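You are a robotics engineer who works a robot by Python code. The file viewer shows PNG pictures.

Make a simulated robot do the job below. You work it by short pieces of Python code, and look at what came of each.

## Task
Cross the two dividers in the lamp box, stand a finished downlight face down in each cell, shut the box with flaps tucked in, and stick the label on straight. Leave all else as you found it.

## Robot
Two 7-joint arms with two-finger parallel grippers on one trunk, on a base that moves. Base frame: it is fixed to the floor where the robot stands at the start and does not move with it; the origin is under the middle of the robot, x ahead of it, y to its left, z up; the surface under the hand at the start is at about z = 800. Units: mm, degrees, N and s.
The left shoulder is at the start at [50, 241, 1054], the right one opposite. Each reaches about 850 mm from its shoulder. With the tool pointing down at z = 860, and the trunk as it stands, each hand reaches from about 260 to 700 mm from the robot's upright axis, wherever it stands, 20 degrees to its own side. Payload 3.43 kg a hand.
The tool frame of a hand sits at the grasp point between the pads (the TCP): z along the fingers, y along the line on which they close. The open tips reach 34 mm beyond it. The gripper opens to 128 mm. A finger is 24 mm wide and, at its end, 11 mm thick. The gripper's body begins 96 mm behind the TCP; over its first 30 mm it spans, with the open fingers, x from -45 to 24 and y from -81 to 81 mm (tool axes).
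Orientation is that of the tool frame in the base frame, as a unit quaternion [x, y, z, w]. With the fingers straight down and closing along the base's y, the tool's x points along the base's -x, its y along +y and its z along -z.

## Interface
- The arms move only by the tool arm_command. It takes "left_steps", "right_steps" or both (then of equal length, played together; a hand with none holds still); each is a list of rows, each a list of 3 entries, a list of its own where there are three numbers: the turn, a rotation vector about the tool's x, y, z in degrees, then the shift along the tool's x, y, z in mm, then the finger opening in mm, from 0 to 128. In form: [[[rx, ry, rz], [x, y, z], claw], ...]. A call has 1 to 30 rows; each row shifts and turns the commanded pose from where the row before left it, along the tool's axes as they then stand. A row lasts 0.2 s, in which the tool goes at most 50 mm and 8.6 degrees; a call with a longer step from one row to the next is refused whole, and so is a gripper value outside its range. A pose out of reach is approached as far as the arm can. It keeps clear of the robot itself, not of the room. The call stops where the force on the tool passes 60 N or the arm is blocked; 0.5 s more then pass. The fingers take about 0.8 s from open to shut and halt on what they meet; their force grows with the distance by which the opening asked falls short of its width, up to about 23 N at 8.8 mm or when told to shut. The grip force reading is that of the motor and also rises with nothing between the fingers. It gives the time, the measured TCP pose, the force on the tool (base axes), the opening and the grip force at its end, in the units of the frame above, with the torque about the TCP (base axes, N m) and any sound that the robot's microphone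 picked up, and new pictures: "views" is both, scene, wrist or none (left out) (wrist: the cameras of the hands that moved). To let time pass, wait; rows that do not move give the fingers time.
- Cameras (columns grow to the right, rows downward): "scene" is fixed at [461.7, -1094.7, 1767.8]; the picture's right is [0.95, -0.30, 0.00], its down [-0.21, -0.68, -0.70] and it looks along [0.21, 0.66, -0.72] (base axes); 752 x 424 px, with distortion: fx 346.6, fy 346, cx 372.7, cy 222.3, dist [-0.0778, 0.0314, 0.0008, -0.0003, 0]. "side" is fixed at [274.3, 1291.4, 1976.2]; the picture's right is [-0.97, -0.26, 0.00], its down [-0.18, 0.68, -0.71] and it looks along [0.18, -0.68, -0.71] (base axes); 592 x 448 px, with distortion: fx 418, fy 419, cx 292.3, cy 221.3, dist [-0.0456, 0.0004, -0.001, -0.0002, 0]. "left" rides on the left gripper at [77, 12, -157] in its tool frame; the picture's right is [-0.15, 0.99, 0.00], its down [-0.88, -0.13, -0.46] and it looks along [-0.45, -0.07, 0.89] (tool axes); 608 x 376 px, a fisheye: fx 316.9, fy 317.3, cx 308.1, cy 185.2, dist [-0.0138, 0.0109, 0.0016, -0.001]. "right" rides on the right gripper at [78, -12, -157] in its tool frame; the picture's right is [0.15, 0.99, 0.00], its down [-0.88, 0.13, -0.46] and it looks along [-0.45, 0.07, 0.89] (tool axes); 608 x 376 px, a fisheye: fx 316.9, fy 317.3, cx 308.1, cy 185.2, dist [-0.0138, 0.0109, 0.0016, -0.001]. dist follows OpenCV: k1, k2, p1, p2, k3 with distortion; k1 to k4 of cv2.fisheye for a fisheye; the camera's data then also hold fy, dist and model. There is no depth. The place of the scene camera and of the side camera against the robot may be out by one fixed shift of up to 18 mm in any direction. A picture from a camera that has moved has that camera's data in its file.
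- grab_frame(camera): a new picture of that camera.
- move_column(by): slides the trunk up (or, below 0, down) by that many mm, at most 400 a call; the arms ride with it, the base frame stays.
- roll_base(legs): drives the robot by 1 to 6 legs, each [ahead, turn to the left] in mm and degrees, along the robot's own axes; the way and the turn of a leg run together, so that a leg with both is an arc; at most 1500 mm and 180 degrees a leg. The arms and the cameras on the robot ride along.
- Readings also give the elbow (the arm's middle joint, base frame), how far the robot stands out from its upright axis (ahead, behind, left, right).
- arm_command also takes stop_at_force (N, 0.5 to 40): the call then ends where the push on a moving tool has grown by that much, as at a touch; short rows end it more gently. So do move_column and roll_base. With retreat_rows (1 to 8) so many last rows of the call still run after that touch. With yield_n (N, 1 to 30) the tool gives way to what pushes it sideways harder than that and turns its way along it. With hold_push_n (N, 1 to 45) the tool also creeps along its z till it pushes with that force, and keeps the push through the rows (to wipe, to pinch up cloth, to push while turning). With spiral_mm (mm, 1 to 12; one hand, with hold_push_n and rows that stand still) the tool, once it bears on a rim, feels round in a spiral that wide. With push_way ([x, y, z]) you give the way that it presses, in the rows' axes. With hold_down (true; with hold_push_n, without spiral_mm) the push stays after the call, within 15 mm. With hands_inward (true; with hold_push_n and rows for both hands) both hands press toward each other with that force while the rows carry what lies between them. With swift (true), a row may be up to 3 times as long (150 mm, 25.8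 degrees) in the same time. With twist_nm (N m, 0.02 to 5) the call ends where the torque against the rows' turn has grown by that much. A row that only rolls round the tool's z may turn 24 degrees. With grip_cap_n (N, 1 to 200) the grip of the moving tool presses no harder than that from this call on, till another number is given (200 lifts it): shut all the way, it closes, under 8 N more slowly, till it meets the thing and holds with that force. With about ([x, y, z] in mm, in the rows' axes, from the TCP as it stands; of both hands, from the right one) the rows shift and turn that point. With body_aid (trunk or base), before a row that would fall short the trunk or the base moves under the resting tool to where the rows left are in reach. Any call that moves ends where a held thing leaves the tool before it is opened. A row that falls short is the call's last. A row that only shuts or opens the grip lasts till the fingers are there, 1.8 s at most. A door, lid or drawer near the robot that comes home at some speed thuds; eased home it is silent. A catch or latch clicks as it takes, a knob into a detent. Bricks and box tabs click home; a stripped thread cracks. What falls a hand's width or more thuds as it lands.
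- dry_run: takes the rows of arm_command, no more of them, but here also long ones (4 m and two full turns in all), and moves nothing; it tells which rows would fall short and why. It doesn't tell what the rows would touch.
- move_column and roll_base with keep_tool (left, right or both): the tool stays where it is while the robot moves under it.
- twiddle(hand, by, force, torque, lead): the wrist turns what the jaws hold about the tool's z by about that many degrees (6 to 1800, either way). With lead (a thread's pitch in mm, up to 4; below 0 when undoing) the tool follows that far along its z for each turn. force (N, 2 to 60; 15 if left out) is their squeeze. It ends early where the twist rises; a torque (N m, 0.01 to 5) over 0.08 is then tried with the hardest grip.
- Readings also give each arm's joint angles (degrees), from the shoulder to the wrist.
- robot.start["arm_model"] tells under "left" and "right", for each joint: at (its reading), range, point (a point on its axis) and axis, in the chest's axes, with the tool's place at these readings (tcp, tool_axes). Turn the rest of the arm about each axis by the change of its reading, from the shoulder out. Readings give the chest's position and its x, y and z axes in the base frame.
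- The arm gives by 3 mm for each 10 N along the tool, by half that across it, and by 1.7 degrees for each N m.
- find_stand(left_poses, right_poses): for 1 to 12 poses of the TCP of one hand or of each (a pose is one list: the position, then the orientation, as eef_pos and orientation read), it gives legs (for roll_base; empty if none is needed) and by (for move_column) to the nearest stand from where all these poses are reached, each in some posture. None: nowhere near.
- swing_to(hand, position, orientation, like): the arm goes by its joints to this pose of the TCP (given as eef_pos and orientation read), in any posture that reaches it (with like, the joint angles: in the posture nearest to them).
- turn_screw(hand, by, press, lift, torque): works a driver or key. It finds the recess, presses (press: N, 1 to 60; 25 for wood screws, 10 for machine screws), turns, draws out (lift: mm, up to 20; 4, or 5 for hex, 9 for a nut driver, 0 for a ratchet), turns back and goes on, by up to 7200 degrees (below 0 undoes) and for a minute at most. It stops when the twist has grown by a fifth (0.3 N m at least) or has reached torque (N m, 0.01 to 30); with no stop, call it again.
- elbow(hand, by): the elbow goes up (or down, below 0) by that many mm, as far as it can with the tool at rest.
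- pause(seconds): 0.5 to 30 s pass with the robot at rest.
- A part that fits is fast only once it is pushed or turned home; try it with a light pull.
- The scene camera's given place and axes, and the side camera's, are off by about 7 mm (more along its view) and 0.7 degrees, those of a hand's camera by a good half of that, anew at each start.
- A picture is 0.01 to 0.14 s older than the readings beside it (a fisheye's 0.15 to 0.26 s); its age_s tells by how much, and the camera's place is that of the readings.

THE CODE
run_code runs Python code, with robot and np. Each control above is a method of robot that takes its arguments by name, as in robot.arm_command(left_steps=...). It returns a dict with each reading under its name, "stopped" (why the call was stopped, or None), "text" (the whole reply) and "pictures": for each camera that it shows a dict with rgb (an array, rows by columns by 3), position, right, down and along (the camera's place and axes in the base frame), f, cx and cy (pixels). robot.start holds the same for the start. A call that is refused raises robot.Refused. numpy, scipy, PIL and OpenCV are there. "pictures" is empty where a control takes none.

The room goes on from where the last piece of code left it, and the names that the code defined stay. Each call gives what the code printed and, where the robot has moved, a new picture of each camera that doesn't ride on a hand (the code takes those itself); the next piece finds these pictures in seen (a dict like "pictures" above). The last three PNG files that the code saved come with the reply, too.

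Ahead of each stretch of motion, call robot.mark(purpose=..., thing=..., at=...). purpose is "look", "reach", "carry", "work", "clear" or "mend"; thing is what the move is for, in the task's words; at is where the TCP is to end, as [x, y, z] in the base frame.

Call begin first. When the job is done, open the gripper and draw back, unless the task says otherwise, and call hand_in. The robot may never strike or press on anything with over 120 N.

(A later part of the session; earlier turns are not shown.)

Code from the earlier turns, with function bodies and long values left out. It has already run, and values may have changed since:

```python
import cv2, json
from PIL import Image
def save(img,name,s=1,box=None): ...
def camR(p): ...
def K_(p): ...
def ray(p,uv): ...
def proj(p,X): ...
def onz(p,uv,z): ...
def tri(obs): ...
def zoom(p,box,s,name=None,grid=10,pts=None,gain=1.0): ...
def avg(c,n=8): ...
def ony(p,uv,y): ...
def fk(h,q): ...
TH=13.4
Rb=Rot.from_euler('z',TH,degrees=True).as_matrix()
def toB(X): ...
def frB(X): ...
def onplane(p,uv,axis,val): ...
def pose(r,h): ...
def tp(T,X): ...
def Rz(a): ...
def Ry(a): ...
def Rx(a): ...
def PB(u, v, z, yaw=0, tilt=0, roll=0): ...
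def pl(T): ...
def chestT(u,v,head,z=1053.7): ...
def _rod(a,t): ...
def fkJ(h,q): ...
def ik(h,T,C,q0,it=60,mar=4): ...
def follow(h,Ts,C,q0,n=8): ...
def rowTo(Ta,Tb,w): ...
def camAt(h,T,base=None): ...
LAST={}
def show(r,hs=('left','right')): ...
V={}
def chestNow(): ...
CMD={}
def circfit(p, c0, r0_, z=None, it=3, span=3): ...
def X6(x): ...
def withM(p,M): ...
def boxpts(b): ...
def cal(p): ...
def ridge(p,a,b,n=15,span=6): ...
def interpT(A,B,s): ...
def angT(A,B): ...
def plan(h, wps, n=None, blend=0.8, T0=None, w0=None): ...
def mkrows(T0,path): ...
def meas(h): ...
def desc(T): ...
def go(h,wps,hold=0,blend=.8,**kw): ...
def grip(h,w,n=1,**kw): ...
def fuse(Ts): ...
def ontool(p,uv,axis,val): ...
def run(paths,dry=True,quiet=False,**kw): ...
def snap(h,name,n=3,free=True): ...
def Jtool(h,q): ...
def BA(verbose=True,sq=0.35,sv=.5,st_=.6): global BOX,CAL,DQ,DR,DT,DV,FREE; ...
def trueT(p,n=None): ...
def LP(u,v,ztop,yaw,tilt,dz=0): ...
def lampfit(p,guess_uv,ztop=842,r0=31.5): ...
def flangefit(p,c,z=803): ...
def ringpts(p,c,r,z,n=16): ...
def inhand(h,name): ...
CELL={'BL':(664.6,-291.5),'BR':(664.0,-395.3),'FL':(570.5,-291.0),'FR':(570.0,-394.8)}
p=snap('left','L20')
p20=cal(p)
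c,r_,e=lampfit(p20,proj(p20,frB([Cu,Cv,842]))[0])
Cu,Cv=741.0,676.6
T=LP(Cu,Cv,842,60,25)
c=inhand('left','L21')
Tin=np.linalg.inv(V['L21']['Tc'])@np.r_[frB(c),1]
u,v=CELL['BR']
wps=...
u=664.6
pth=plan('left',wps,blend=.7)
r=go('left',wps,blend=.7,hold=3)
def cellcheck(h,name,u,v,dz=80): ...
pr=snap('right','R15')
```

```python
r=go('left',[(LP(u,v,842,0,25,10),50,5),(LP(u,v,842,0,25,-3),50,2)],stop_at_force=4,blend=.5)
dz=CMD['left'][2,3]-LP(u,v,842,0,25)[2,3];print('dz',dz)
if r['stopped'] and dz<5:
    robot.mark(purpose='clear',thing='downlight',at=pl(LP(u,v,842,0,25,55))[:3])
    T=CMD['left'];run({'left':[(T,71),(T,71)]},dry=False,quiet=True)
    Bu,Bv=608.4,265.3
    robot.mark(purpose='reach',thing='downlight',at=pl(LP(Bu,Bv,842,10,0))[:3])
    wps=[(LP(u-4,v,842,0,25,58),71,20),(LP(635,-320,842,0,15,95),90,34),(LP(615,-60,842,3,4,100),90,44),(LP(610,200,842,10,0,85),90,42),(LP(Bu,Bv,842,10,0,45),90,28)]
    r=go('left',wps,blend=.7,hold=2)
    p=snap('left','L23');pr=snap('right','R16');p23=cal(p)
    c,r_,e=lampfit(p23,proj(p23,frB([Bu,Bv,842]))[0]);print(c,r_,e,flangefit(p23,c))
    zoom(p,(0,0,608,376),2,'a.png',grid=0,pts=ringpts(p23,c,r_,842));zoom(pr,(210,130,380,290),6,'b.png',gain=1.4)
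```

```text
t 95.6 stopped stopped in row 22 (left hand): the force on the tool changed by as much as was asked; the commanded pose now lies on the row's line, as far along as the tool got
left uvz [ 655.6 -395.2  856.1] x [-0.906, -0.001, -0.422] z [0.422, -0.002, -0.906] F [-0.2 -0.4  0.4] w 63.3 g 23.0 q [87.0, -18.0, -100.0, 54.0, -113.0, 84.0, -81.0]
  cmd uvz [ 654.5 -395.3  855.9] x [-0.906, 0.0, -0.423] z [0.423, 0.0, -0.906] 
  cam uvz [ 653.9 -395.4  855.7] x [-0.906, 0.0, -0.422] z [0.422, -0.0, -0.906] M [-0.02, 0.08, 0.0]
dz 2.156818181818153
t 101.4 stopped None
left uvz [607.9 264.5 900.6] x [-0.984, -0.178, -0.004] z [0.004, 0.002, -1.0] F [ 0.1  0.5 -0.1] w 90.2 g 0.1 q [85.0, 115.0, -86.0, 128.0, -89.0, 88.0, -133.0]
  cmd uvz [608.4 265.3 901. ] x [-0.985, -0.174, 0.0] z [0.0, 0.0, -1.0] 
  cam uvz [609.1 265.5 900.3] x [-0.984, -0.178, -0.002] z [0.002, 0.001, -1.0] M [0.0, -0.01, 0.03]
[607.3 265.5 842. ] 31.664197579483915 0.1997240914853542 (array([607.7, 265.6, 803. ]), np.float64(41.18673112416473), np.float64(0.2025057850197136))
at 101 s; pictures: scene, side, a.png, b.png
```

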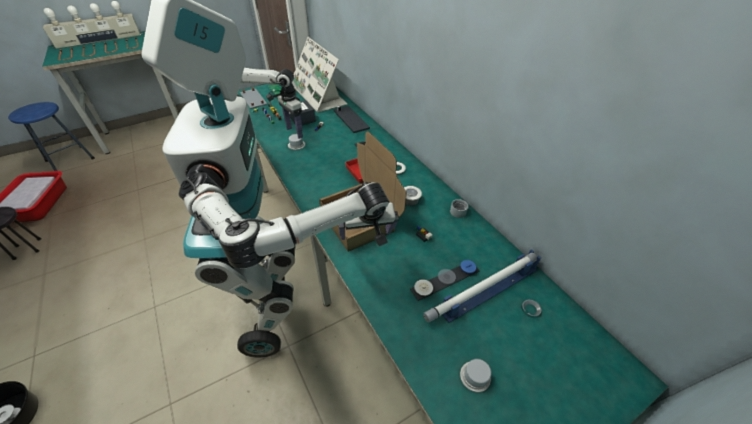

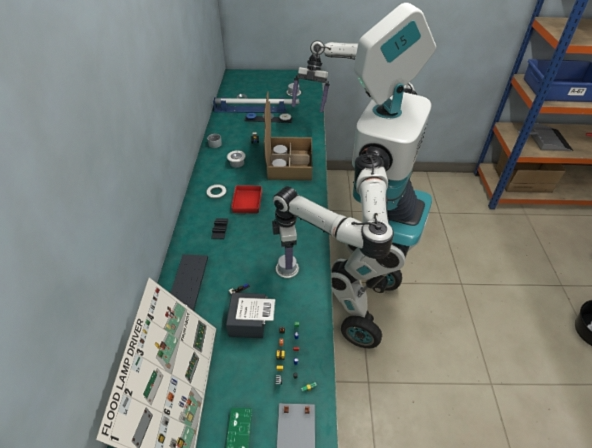

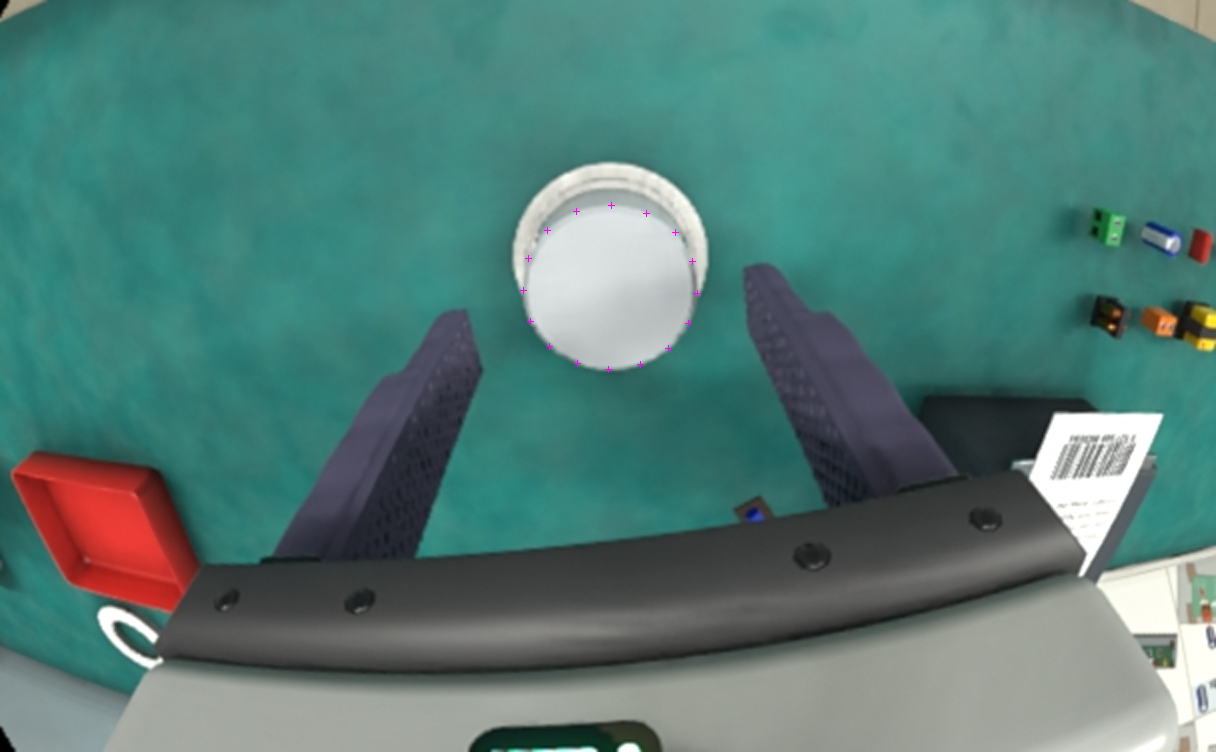

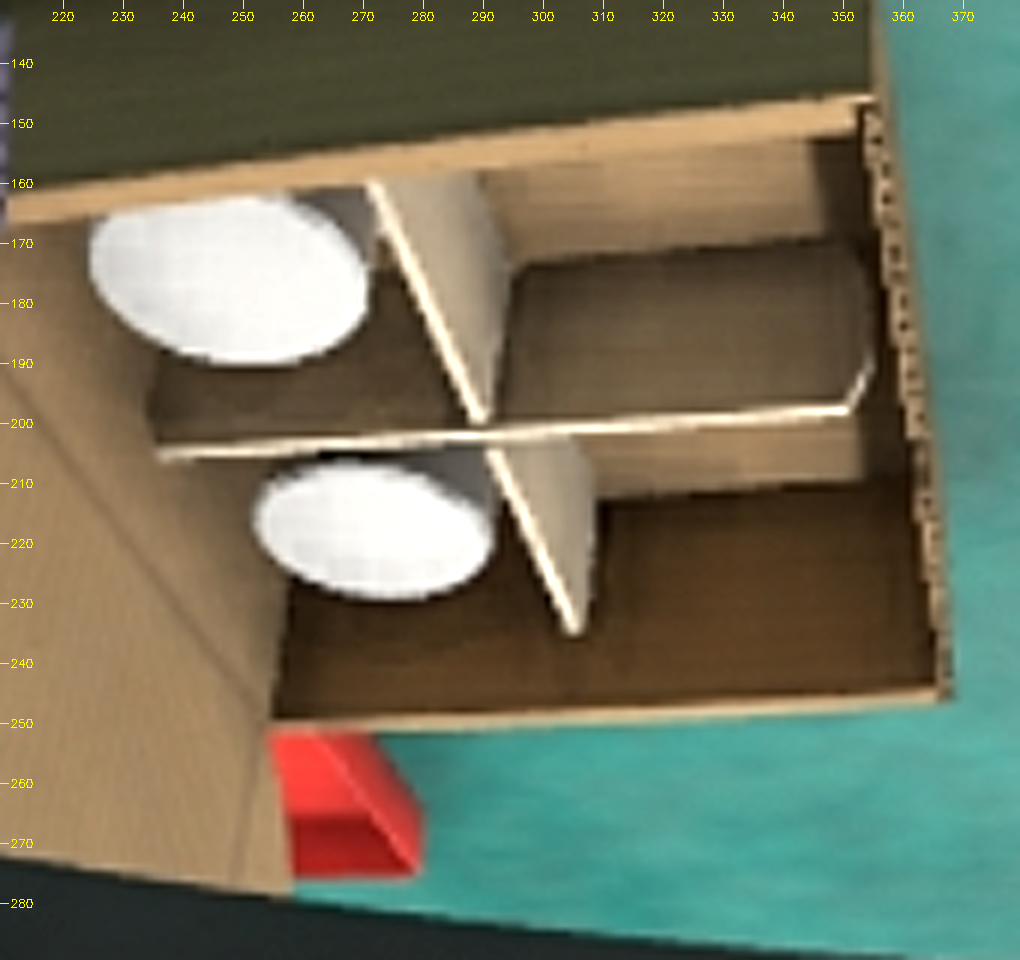

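```python
Bu,Bv=607.6,265.5
T=LP(Bu,Bv,842,10,0)
r=go('left',[(T,86,15)],quiet=True)
r=run({'left':[(T,50),(T,50),(T,50)]},dry=False)
c=inhand('left','L24')
if 60<r['left_width']<66 and np.hypot(c[0]-Bu,c[1]-Bv)<3:
    u,v=571.0,-291.5
    robot.mark(purpose='carry',thing='downlight',at=pl(LP(u,v,844,0,0))[:3])
    wps=[(LP(Bu,Bv,842,10,0,35),50,16),(LP(612,210,842,8,0,90),50,32),(LP(610,-80,842,0,0,95),50,42),(LP(580,-240,842,0,0,92),50,36),(LP(u,v,842,0,0,80),50,22)]
    r=go('left',wps,blend=.7,hold=3);print(r.get('left_mean force'))
    p25=cellcheck('left','L25',u,v)
    pr=snap('right','R17');zoom(pr,(210,130,380,290),6,'b.png',gain=1.4,pts=ringpts(cal(pr),(u,v),41,884))
```

```text
t 104.0 stopped None
left uvz [606.5 264.5 854.4] x [-0.984, -0.178, -0.005] z [0.004, 0.004, -1.0] F [0.  0.1 0.2] w 63.0 g 23.1 q [81.0, 114.0, -93.0, 128.0, -94.0, 79.0, -132.0]
  cmd uvz [607.6 265.5 856. ] x [-0.985, -0.174, 0.0] z [0.0, 0.0, -1.0] 
  cam uvz [607.  265.1 854.2] x [-0.984, -0.177, -0.003] z [0.003, 0.001, -1.0] M [-0.04, 0.02, -0.03]
lamp [607.4 265.3 842. ] r 31.6 e 0.18 offset from grip [ 0.3  0.2 11.1]
t 108.7 stopped None
left uvz [ 570.8 -291.1  936.4] x [-1.0, -0.005, -0.003] z [0.004, -0.004, -1.0] F [ 0.5  0.6 -1.3] w 63.0 g 22.2 q [90.0, 5.0, -84.0, 87.0, -90.0, 96.0, -74.0]
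  cmd uvz [ 571.  -291.5  936. ] x [-1.0, -0.0, 0.0] z [0.0, 0.0, -1.0] 
  cam uvz [ 571.  -291.5  935.6] x [-1.0, -0.004, -0.005] z [0.005, -0.002, -1.0] M [0.02, 0.02, -0.02]
[0.06, -0.23, -1.69]
lamp [ 570.8 -291.8  922. ] 30.81981253777478 0.2738013687313572
at 109 s; pictures: scene, side, a.png, b.png
```

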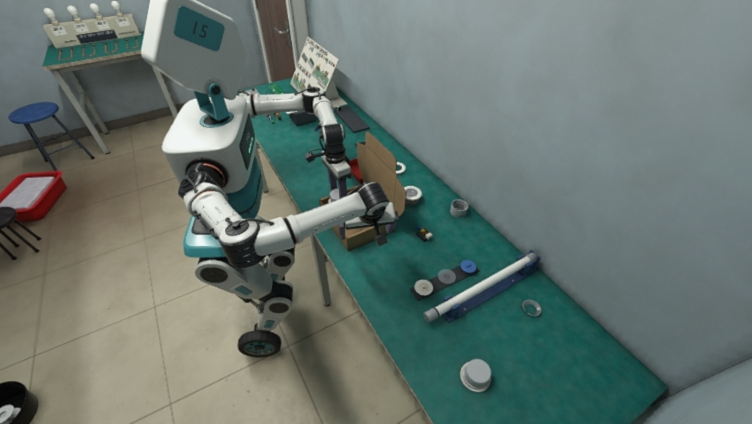

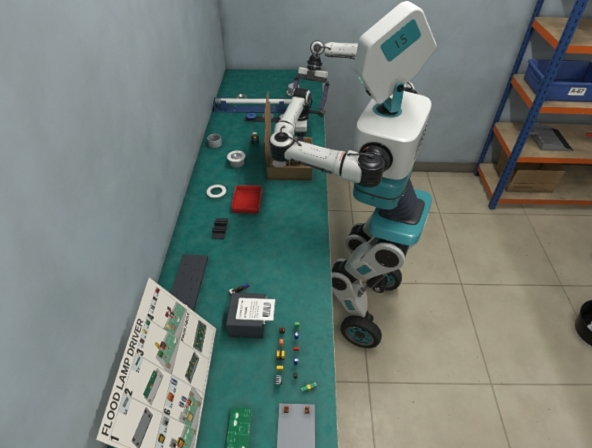

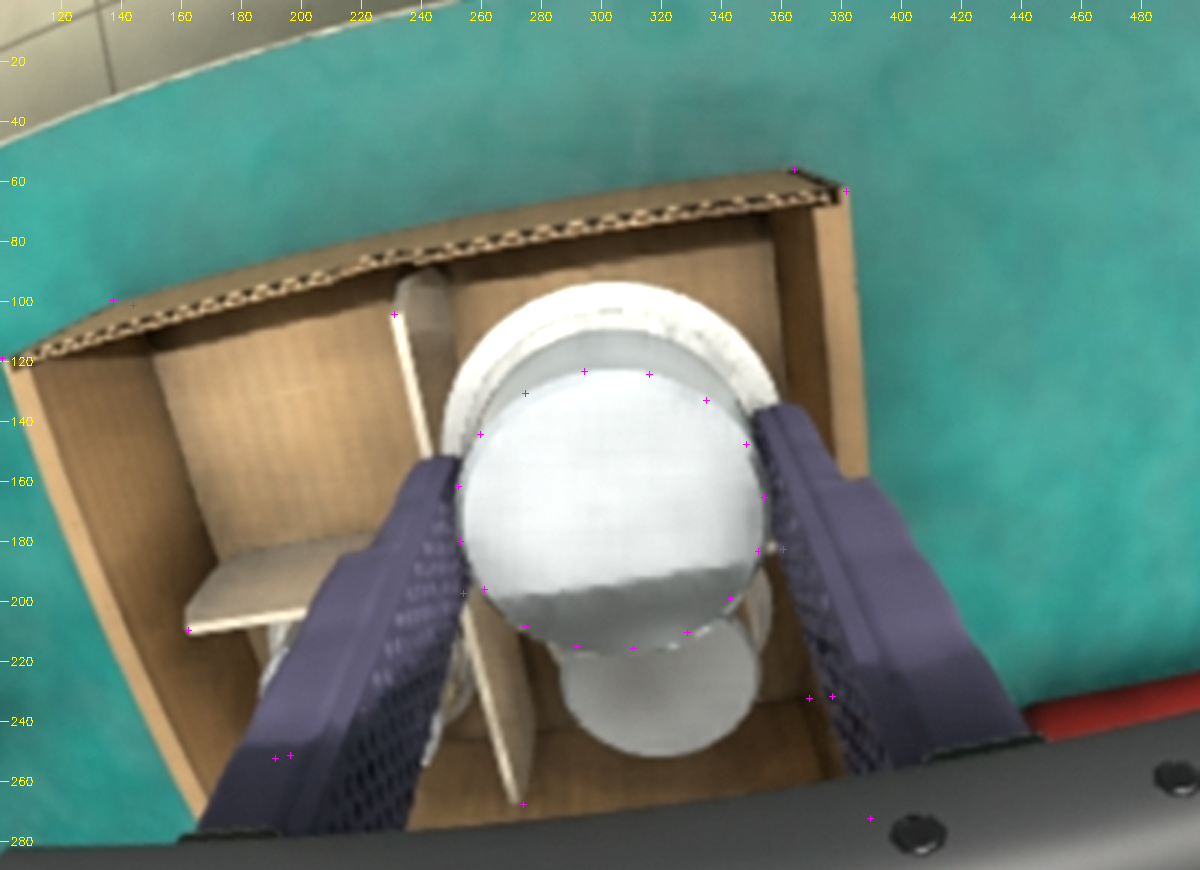

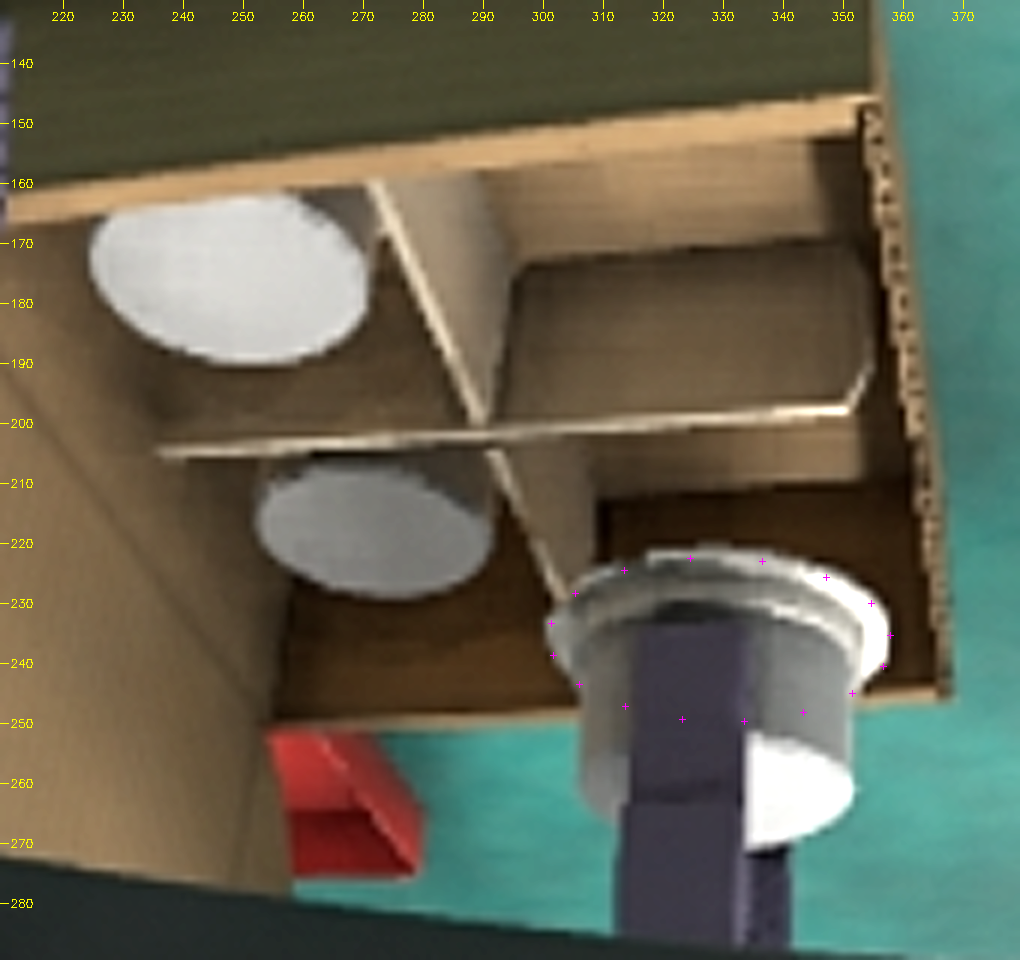

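```python
r=go('left',[(LP(u,v,842,0,0,10),50,5),(LP(u,v,842,0,0,-3),50,2)],stop_at_force=4,blend=.5)
dz=CMD['left'][2,3]-LP(u,v,842,0,0)[2,3];print('dz',dz)
def rectify(p,O,ex,ey,xr,yr,s=3,gain=1.3,grid=20):
    xs=np.arange(xr[0],xr[1],1/s);ys=np.arange(yr[1],yr[0],-1/s);X,Y=np.meshgrid(xs,ys)
    P3=np.array(O,float)+X[...,None]*np.array(ex,float)+Y[...,None]*np.array(ey,float)
    uv=proj(p,frB(P3.reshape(-1,3))).reshape(X.shape+(2,)).astype(np.float32)
    im=np.clip(cv2.remap(p['rgb'],uv[...,0],uv[...,1],cv2.INTER_CUBIC).astype(float)*gain,0,255).astype(np.uint8)
    if grid:
      for x in range(int(np.ceil(xr[0]/grid))*grid,int(xr[1]),grid):
        c=int((x-xr[0])*s);cv2.line(im,(c,0),(c,8),(255,255,0),1);cv2.putText(im,str(x),(c-12,20),0,.35,(255,255,0),1)
        for y in range(int(np.ceil(yr[0]/grid))*grid,int(yr[1]),grid): cv2.circle(im,(c,int((yr[1]-y)*s)),1,(255,0,255),-1)
      for y in range(int(np.ceil(yr[0]/grid))*grid,int(yr[1]),grid):
        c=int((yr[1]-y)*s);cv2.putText(im,str(y),(2,c+4),0,.35,(255,255,0),1)
    return im
O=[710,-343.5,870]
Image.fromarray(rectify(cal('S0'),O,[0,-1,0],[0,0,1],(-180,180),(-30,280),3)).save('a.png')
Image.fromarray(np.hstack([rectify(cal(n),O,[0,-1,0],[0,0,1],(-180,180),(-30,280),2) for n in('L13','L7')])).save('b.png')
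Image.fromarray(np.hstack([rectify(cal(n),O,[0,-1,0],[0,0,1],(-180,180),(-30,280),2) for n in('R1','L22')])).save('c.png')
```

```text
t 113.4 stopped stopped in row 21 (left hand): the force on the tool changed by as much as was asked; the commanded pose now lies on the row's line, as far along as the tool got
left uvz [ 571.6 -290.9  858. ] x [-1.0, -0.005, -0.004] z [0.004, -0.002, -1.0] F [ 0.6 -0.   1.2] w 63.0 g 22.6 q [83.0, 5.0, -90.0, 86.0, -97.0, 89.0, -75.0]
  cmd uvz [ 571.  -291.5  857.8] x [-1.0, -0.0, 0.0] z [0.0, 0.0, -1.0] 
  cam uvz [ 570.  -291.3  857.5] x [-1.0, -0.004, -0.002] z [0.002, 0.002, -1.0] M [0.08, 0.01, 0.03]
dz 1.7659090909089628
at 113 s; pictures: scene, side, a.png, b.png, c.png
```

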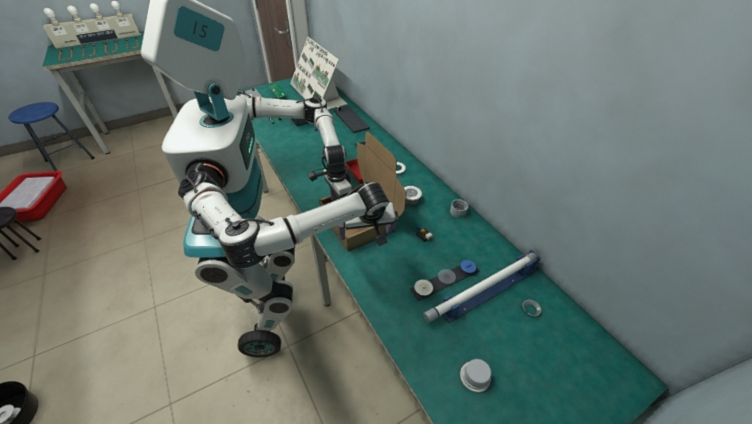

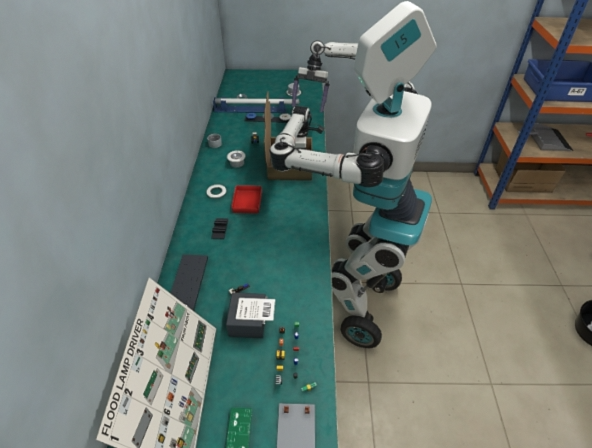

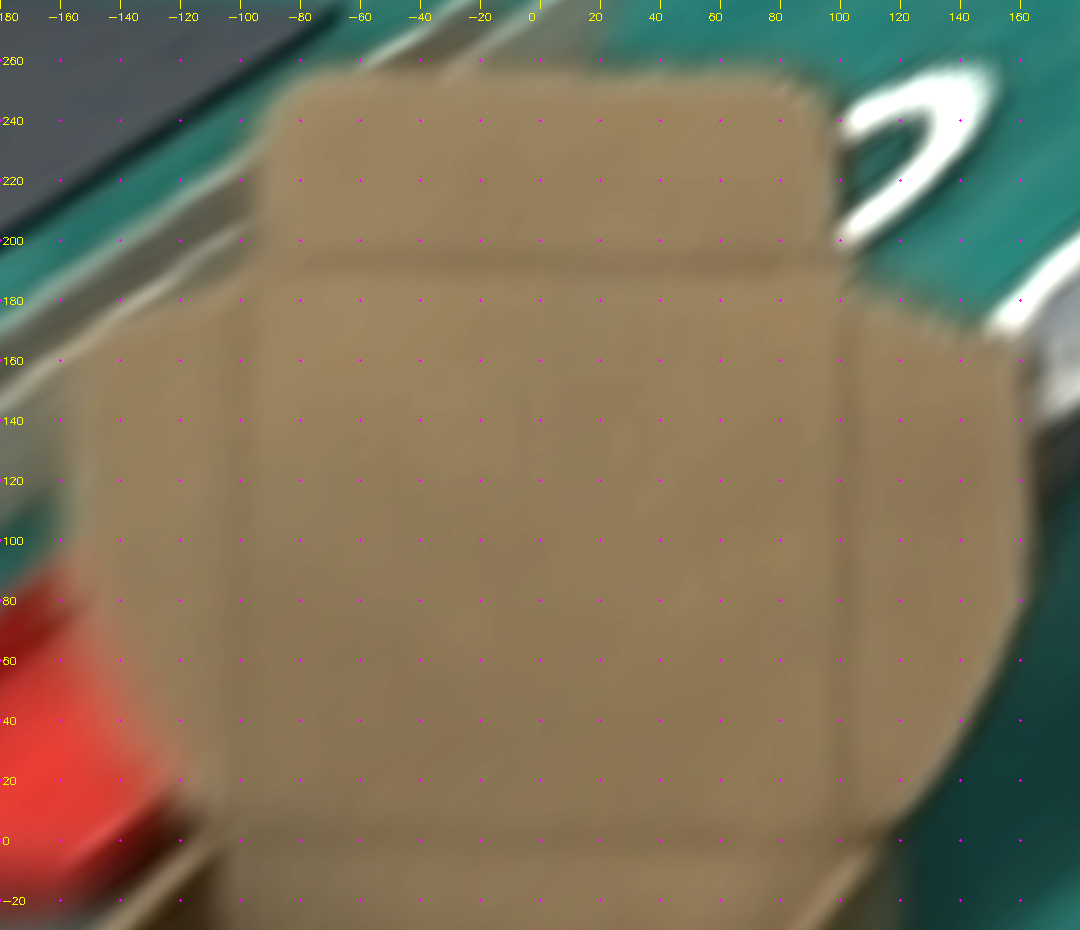

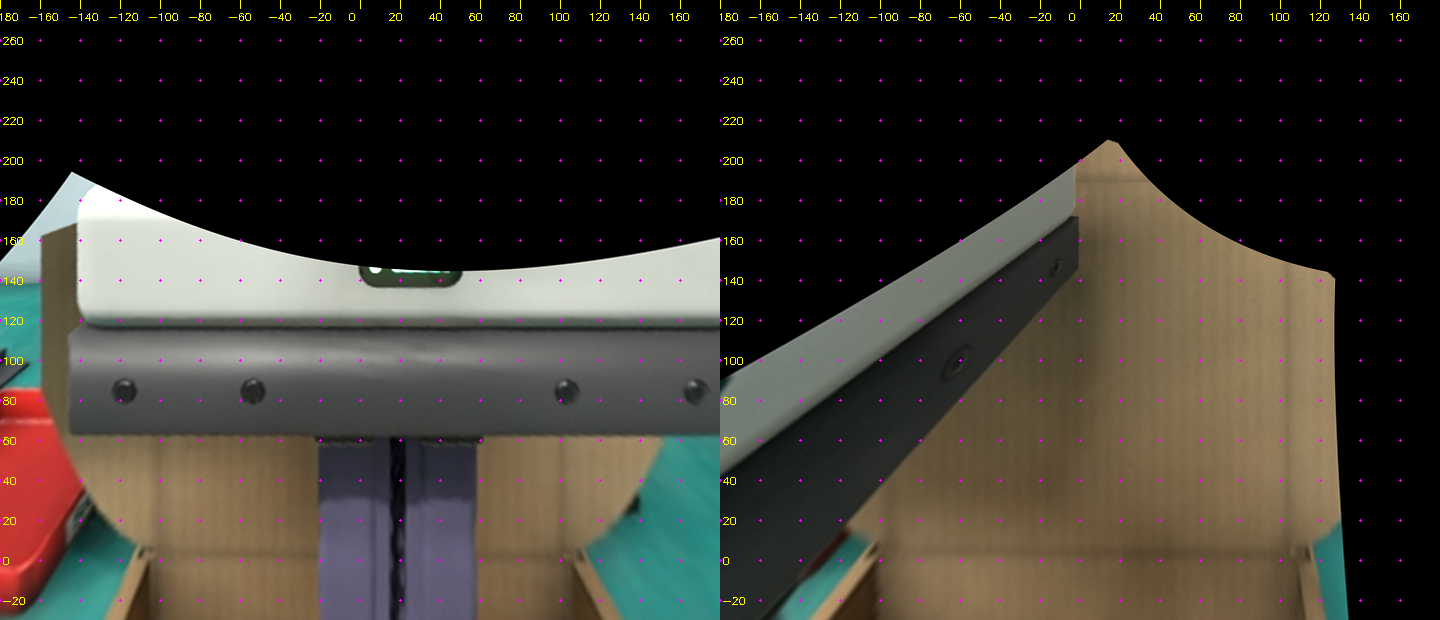

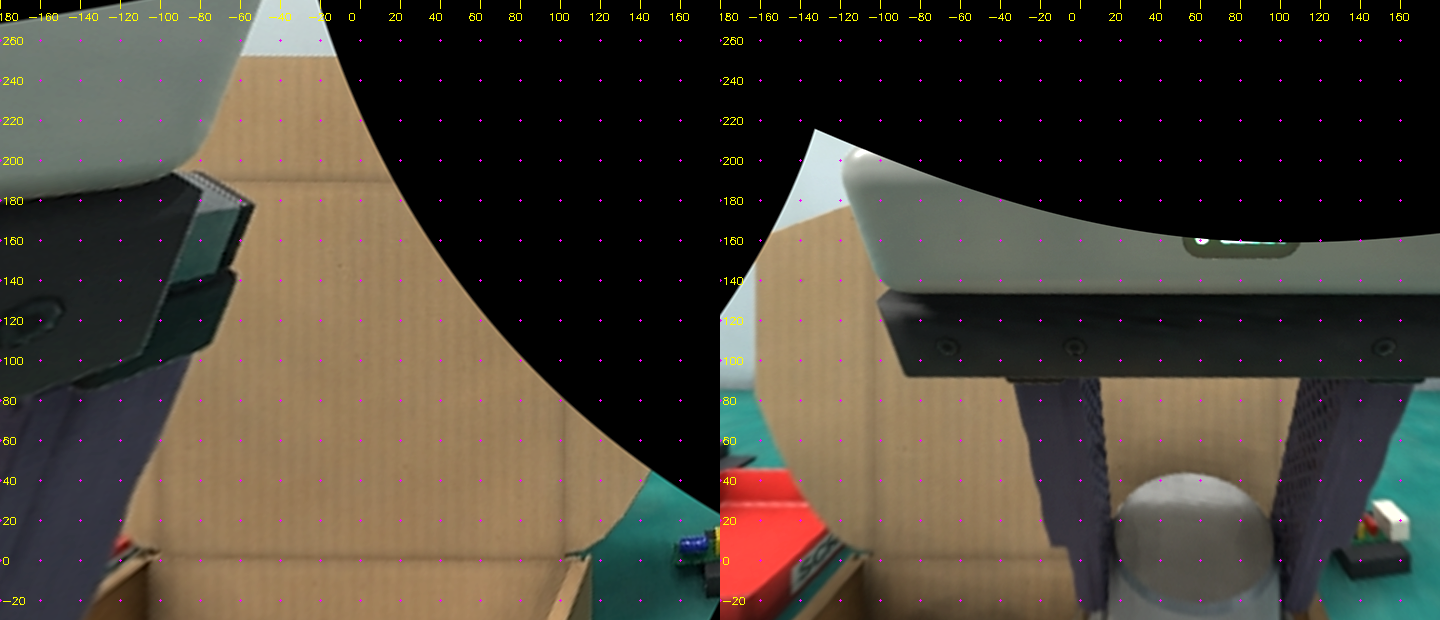

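```python
robot.mark(purpose='clear',thing='downlight',at=pl(PB(640,0,1010))[:3])
T=CMD['left'];run({'left':[(T,71),(T,71)]},dry=False,quiet=True)
print(LAST['r']['trunk travel left (down, up)'],LAST['r']['chest position'])
r=robot.move_column(by=85);show(r);print(r['trunk travel left (down, up)'],r['chest position'])
for h in CMD: CMD[h][2,3]+=85;print(h,desc(CMD[h]),desc(meas(h)))
r=go('left',[(PB(590,-200,985,15),60,36),(PB(655,-10,1030,45),40,40)])
pr=snap('right','R18');zoom(pr,(210,110,380,270),6,'b.png',gain=1.4)
```

```text
[-309.0, 92.0] [215.4, -31.3, 1139.0]
t 115.7 stopped None
left uvz [ 570.5 -291.9  941. ] x [-1.0, -0.005, 0.0] z [0.0, 0.0, -1.0] F [-0.4  0.1  0.3] w 71.1 g 0.1 q [84.0, 5.0, -90.0, 86.0, -96.0, 89.0, -75.0]
right uvz [ 538.  -557.6 1084. ] x [-0.308, -0.851, -0.424] z [0.144, 0.399, -0.905] F [-0.3  0.2  0.1] w 127.9 g 0.1 q [113.0, 58.0, -109.0, 82.0, -55.0, 84.0, 107.0]
[-394.0, 7.0] [215.4, -31.6, 1220.9]
left uvz [ 571.  -291.5  942.8] x [-1.0, -0.0, 0.0] z [0.0, 0.0, -1.0] uvz [ 571.9 -291.   941.1] x [-1.0, -0.004, -0.003] z [0.003, 0.0, -1.0]
right uvz [ 535.5 -555.9 1084.4] x [-0.309, -0.851, -0.424] z [0.142, 0.399, -0.906] uvz [ 536.7 -555.5 1083. ] x [-0.308, -0.851, -0.424] z [0.143, 0.4, -0.905]
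t 118.6 stopped None
left uvz [ 654.1   -8.9 1030.5] x [-0.704, -0.71, 0.001] z [0.001, -0.002, -1.0] F [ 0.1 -0.1 -0.2] w 39.7 g 0.0 q [89.0, 59.0, -80.0, 120.0, -86.0, 98.0, -50.0]
  cmd uvz [ 655.  -10. 1030.] x [-0.707, -0.707, 0.0] z [0.0, 0.0, -1.0] 
  cam uvz [ 654.9   -8.3 1029.2] x [-0.705, -0.709, -0.001] z [0.002, -0.0, -1.0] M [0.0, 0.01, 0.02]
at 119 s; pictures: scene, side, b.png
```

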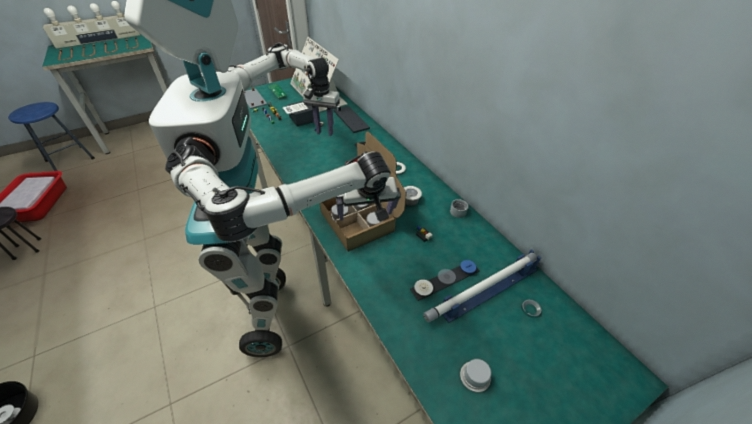

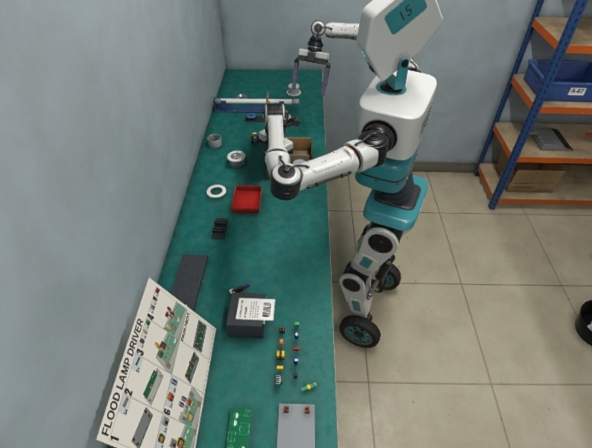

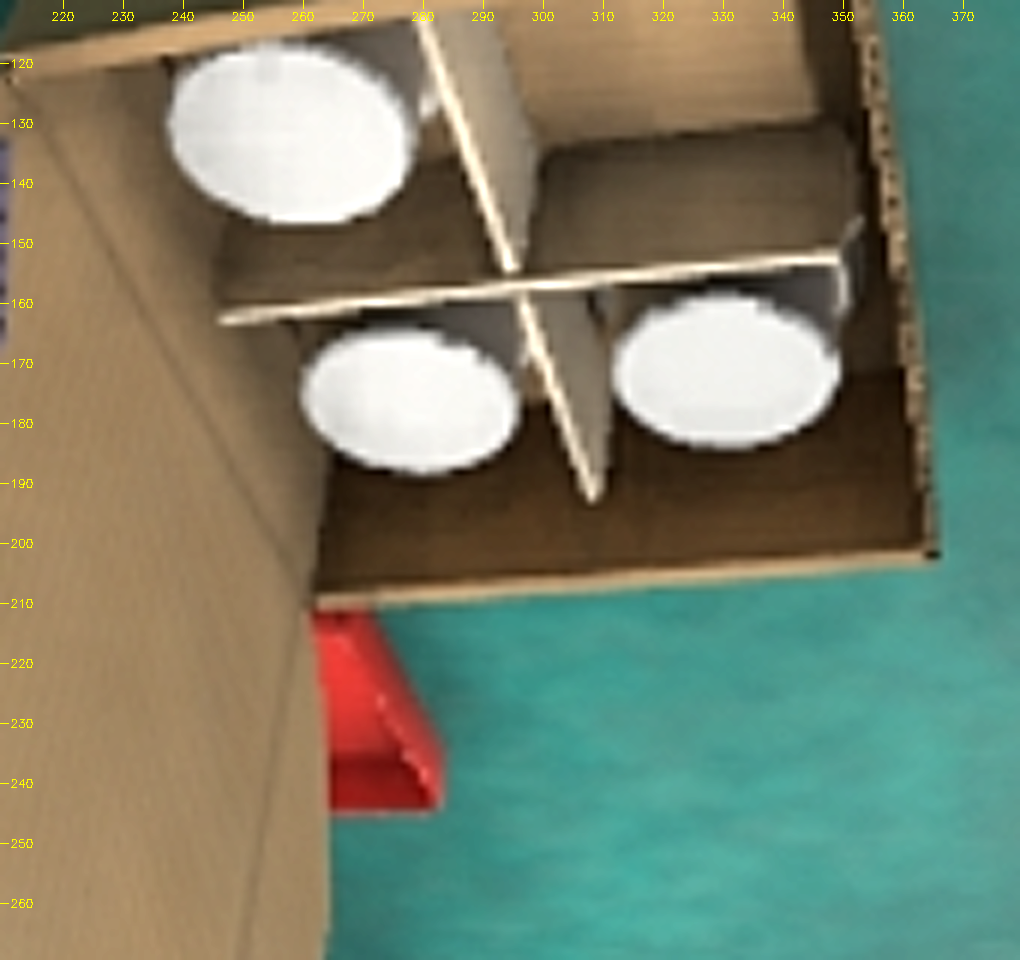

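```python
HIN=np.array([711.5,-343.5,872.]);BYAW=-0.35
def lidT(th):
    M=np.eye(4);M[:3,:3]=Rb@Rz(BYAW)@Ry(-th);M[:3,3]=frB(HIN);return M
def FP(side,phi,th,w=38,s=181,lam=0,half=102.5,off=0):
    f=np.radians(phi);d=np.array([-np.sin(f),side*np.cos(f),0]);z=np.array([0,0,-1.]);x=-d;y=np.cross(z,x)
    nout=np.array([np.cos(f),side*np.sin(f),0])
    M=np.eye(4);M[:3,:3]=np.c_[x,y,z];M[:3,3]=np.array([0,side*half,s])+w*d+off*nout
    if lam:
        P=np.eye(4);P[2,3]=24;Q=np.eye(4);Q[:3,:3]=Ry(-lam);M=M@P@Q@np.linalg.inv(P)
    return lidT(th)@M
print(desc(FP(1,0,0)),desc(FP(1,90,50)),desc(FP(1,90,0,lam=10)),sep='\n')
Cn=chestNow();print(Cn[:3,3])
for ub in(90,110):
    C2=chestT(ub,-343.5,0,Cn[2,3]);W=Cn@np.linalg.inv(C2);print('stand',ub)
    seqs={}
    for h,sd in(('left',1),('right',-1)):
        seqs[h]=[FP(sd,0,0,s=230),FP(sd,0,0),FP(sd,45,0),FP(sd,92,0),FP(sd,92,20),FP(sd,92,35),FP(sd,92,45),FP(sd,92,55),FP(sd,92,55,s=210)]
        q,e,ps=ik(h,seqs[h][0],C2,[110,25,-100,40,-80,95,-60],200)
        follow(h,seqs[h],C2,q)
    pre={'left':[CMD['left'],CMD['left']],'right':[W@PB(600,-620,1080,180),W@PB(640,-520,1100,260)]}
    d=robot.dry_run(**{h+'_steps':mkrows(CMD[h],[(T,20) for T in pre[h]+[W@T for T in seqs[h]]]) for h in seqs});print(d['text'])
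```

```text
uvz [ 712.4 -203.  1053. ] x [-0.006, -1.0, 0.0] z [0.0, 0.0, -1.0]
uvz [ 549.  -240.   959.2] x [0.643, -0.004, 0.766] z [0.766, -0.005, -0.643]
uvz [ 678.3 -240.8 1052.6] x [0.985, -0.006, -0.174] z [-0.174, 0.001, -0.985]
[ 215.2  -31.5 1220.8]
stand 90
[ 712.4 -203.  1102. ] q [104.   8. -98.  36. -76.  98. -62.] err 0.3 elb [ 441.  -80. 1294.] wr [ 712. -203. 1338.]
[ 712.4 -203.  1053. ] q [ 100.   10. -100.   41.  -78.   92.  -60.] err 0.0 elb [ 444.  -68. 1272.] wr [ 712. -203. 1289.]
[ 685.4 -214.  1053. ] q [ 102.   15. -101.   54.  -76.   90.   -7.] err 0.1 elb [ 439.  -43. 1282.] wr [ 686. -214. 1289.]
[ 674.1 -242.1 1053. ] q [ 104.   12. -104.   56.  -73.   89.   44.] err 0.1 elb [ 439.  -55. 1289.] wr [ 674. -242. 1289.]
[ 614.5 -241.7 1029.1] q [ 110.   28. -110.  101.  -94.   71.   76.] err 0.0 elb [ 408.   25. 1312.] wr [ 534. -241. 1251.]
[ 577.2 -241.5  998.5] q [ 109.   30. -116.  121. -121.   70.  102.] err 0.0 elb [ 405.   36. 1304.] wr [ 442. -241. 1192.]
[ 557.3 -241.4  973.1] q [ 104.   27. -122.  129. -142.   77.  118.] err 0.0 elb [ 417.   25. 1279.] wr [ 390. -240. 1140.]
[ 542.1 -241.3  944.7] q [  98.   21. -131.  132. -160.   88.  132.] err 0.0 elb [ 434.   -5. 1248.] wr [ 349. -240. 1080.]
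[ 518.3 -241.1  961.3] q [  99.   21. -129.  137. -158.   93.  133.] err 0.0 elb [ 434.   -8. 1253.] wr [ 325. -240. 1097.]
[ 710.6 -484.  1102. ] q [104.   8. -98.  37. -76.  97. -61.] err 0.2 elb [ 441. -610. 1294.] wr [ 710. -484. 1338.]
[ 710.6 -484.  1053. ] q [ 100.   11. -100.   42.  -78.   92.  -59.] err 0.0 elb [ 444. -622. 1272.] wr [ 711. -484. 1289.]
[ 683.8 -472.7 1053. ] q [ 102.   15. -101.   55.  -76.   90.   -6.] err 0.1 elb [ 438. -646. 1282.] wr [ 684. -473. 1289.]
[ 672.9 -444.4 1053. ] q [ 104.   13. -104.   57.  -73.   89.   45.] err 0.1 elb [ 439. -633. 1290.] wr [ 673. -444. 1289.]
[ 613.3 -444.1 1029.1] q [ 110.   27. -110.  101.  -94.   71.   77.] err 0.0 elb [ 409. -710. 1313.] wr [ 533. -444. 1251.]
[ 576.  -443.8  998.5] q [ 110.   29. -117.  121. -121.   70.  104.] err 0.0 elb [ 407. -719. 1306.] wr [ 441. -443. 1192.]
[ 556.  -443.7  973.1] q [ 104.   26. -122.  129. -141.   78.  119.] err 0.0 elb [ 419. -706. 1281.] wr [ 389. -443. 1140.]
[ 540.8 -443.6  944.7] q [  96.   21. -129.  131. -160.   90.  131.] err 0.0 elb [ 435. -681. 1241.] wr [ 348. -442. 1080.]
[ 517.1 -443.5  961.3] q [  97.   20. -127.  136. -158.   95.  132.] err 0.0 elb [ 435. -678. 1246.] wr [ 324. -442. 1097.]
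every row is in reach
stand 110
[ 712.4 -203.  1102. ] q [105.  13. -98.  48. -76.  97. -56.] err 0.2 elb [ 456.  -50. 1299.] wr [ 712. -203. 1338.]
[ 712.4 -203.  1053. ] q [ 101.   15. -100.   52.  -77.   91.  -54.] err 0.0 elb [ 459.  -41. 1277.] wr [ 712. -203. 1289.]
[ 685.4 -214.  1053. ] q [ 104.   18. -102.   63.  -75.   89.   -2.] err 0.1 elb [ 453.  -23. 1287.] wr [ 686. -214. 1289.]
[ 674.1 -242.1 1053. ] q [ 105.   16. -104.   65.  -72.   87.   48.] err 0.1 elb [ 454.  -37. 1296.] wr [ 674. -242. 1289.]
[ 614.5 -241.7 1029.1] q [ 112.   29. -110.  106.  -94.   71.   79.] err 0.0 elb [ 424.   30. 1318.] wr [ 534. -241. 1251.]
[ 577.2 -241.5  998.5] q [ 110.   30. -117.  125. -122.   71.  106.] err 0.0 elb [ 424.   35. 1309.] wr [ 442. -241. 1192.]
[ 557.3 -241.4  973.1] q [ 105.   26. -123.  133. -142.   80.  122.] err 0.0 elb [ 439.   20. 1283.] wr [ 390. -240. 1140.]
[ 542.1 -241.3  944.7] q [  97.   19. -131.  135. -160.   92.  134.] err 0.2 elb [ 457.  -13. 1246.] wr [ 349. -240. 1080.]
[ 518.3 -241.1  961.3] q [  98.   19. -129.  140. -158.   97.  135.] err 0.0 elb [ 457.  -18. 1250.] wr [ 325. -240. 1097.]
[ 710.6 -484.  1102. ] q [105.  14. -98.  49. -76.  96. -55.] err 0.2 elb [ 456. -639. 1299.] wr [ 710. -484. 1338.]
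[ 710.6 -484.  1053. ] q [ 101.   15. -100.   53.  -77.   91.  -53.] err 0.0 elb [ 459. -648. 1277.] wr [ 711. -484. 1289.]
[ 683.8 -472.7 1053. ] q [ 104.   19. -102.   63.  -75.   89.   -1.] err 0.1 elb [ 453. -665. 1287.] wr [ 684. -473. 1289.]
[ 672.9 -444.4 1053. ] q [ 105.   16. -104.   65.  -72.   87.   49.] err 0.1 elb [ 454. -650. 1297.] wr [ 673. -444. 1289.]
[ 613.3 -444.1 1029.1] q [ 112.   28. -111.  106.  -94.   71.   80.] err 0.0 elb [ 424. -716. 1319.] wr [ 533. -444. 1251.]
[ 576.  -443.8  998.5] q [ 111.   29. -117.  125. -121.   71.  107.] err 0.0 elb [ 425. -718. 1311.] wr [ 441. -443. 1192.]
[ 556.  -443.7  973.1] q [ 105.   25. -123.  133. -141.   80.  123.] err 0.0 elb [ 441. -701. 1285.] wr [ 389. -443. 1140.]
[ 540.8 -443.6  944.7] q [  97.   19. -131.  134. -159.   93.  134.] err 0.0 elb [ 458. -670. 1243.] wr [ 348. -442. 1080.]
[ 517.1 -443.5  961.3] q [  97.   18. -129.  139. -157.   98.  136.] err 0.0 elb [ 459. -665. 1247.] wr [ 324. -442. 1097.]
every row is in reach
at 119 s; pictures: scene, side
```

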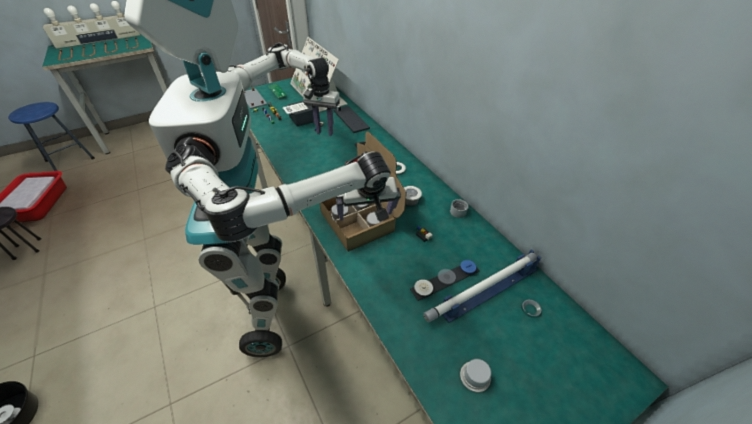

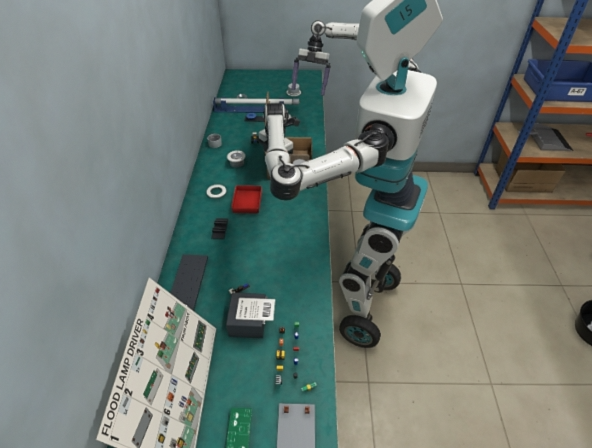

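```python
def legsim(st,legs):
    u,v,h=st
    for a,t in legs:
        k=np.sinc(np.radians(t)/2/np.pi);m=np.radians(h+t/2);u+=a*k*np.cos(m);v+=a*k*np.sin(m);h+=t
    return np.array([u,v,h])
def standNow():
    C=chestNow();c=toB(C[:3,3]);return np.array([c[0],c[1],np.degrees(np.arctan2(C[1,0],C[0,0]))-TH])
st=standNow();s1=legsim(st,[[-130,-25]]);d=np.array([95,-343.5])-s1[:2];a=np.degrees(np.arctan2(d[1],d[0]))
legs=[[-130,-25],[0,float(a-s1[2])],[float(np.linalg.norm(d)),0],[0,float(-a)]];print(st,legs,legsim(st,legs))
Cb=chestNow()
robot.mark(purpose='reach',thing='downlight',at=pl(LP(618,-1019,842,138,-20))[:3])
r=robot.roll_base(legs=legs);show(r);print(standNow(),r['robot x, y, heading'])
r=robot.pause(seconds=0.5);LAST['r']=r
CURSTAND=2
for h in CMD: CMD[h]=fuse([meas(h),pose(r,h)])
p=snap('left','L26');pr=snap('right','R19');save(np.vstack([p['rgb'],pr['rgb']]),'a.png',2)
```

```text
[202.  -80.5 -23.4] [[-130, -25], [0, -42.018434314223605], [338.6586598481786, 0], [0, 90.43935901375258]] [  95.  -343.5    0. ]
t 127.9 stopped None
left uvz [ 484.4  -94.  1029.1] x [-0.347, -0.938, -0.001] z [0.002, 0.001, -1.0] F [ 0.1  0.4 -1.1] w 39.7 g 0.0 q [88.0, 59.0, -80.0, 120.0, -86.0, 98.0, -50.0]
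right uvz [ 603.7 -642.3 1083.9] x [0.072, -0.903, -0.424] z [-0.035, 0.422, -0.906] F [-0.4 -0.3  1. ] w 127.9 g 0.0 q [112.0, 59.0, -109.0, 82.0, -55.0, 84.0, 107.0]
[ 101.3 -346.5    1. ] [183.7, -313.4, 14.5]
at 128 s; pictures: scene, side, a.png
```

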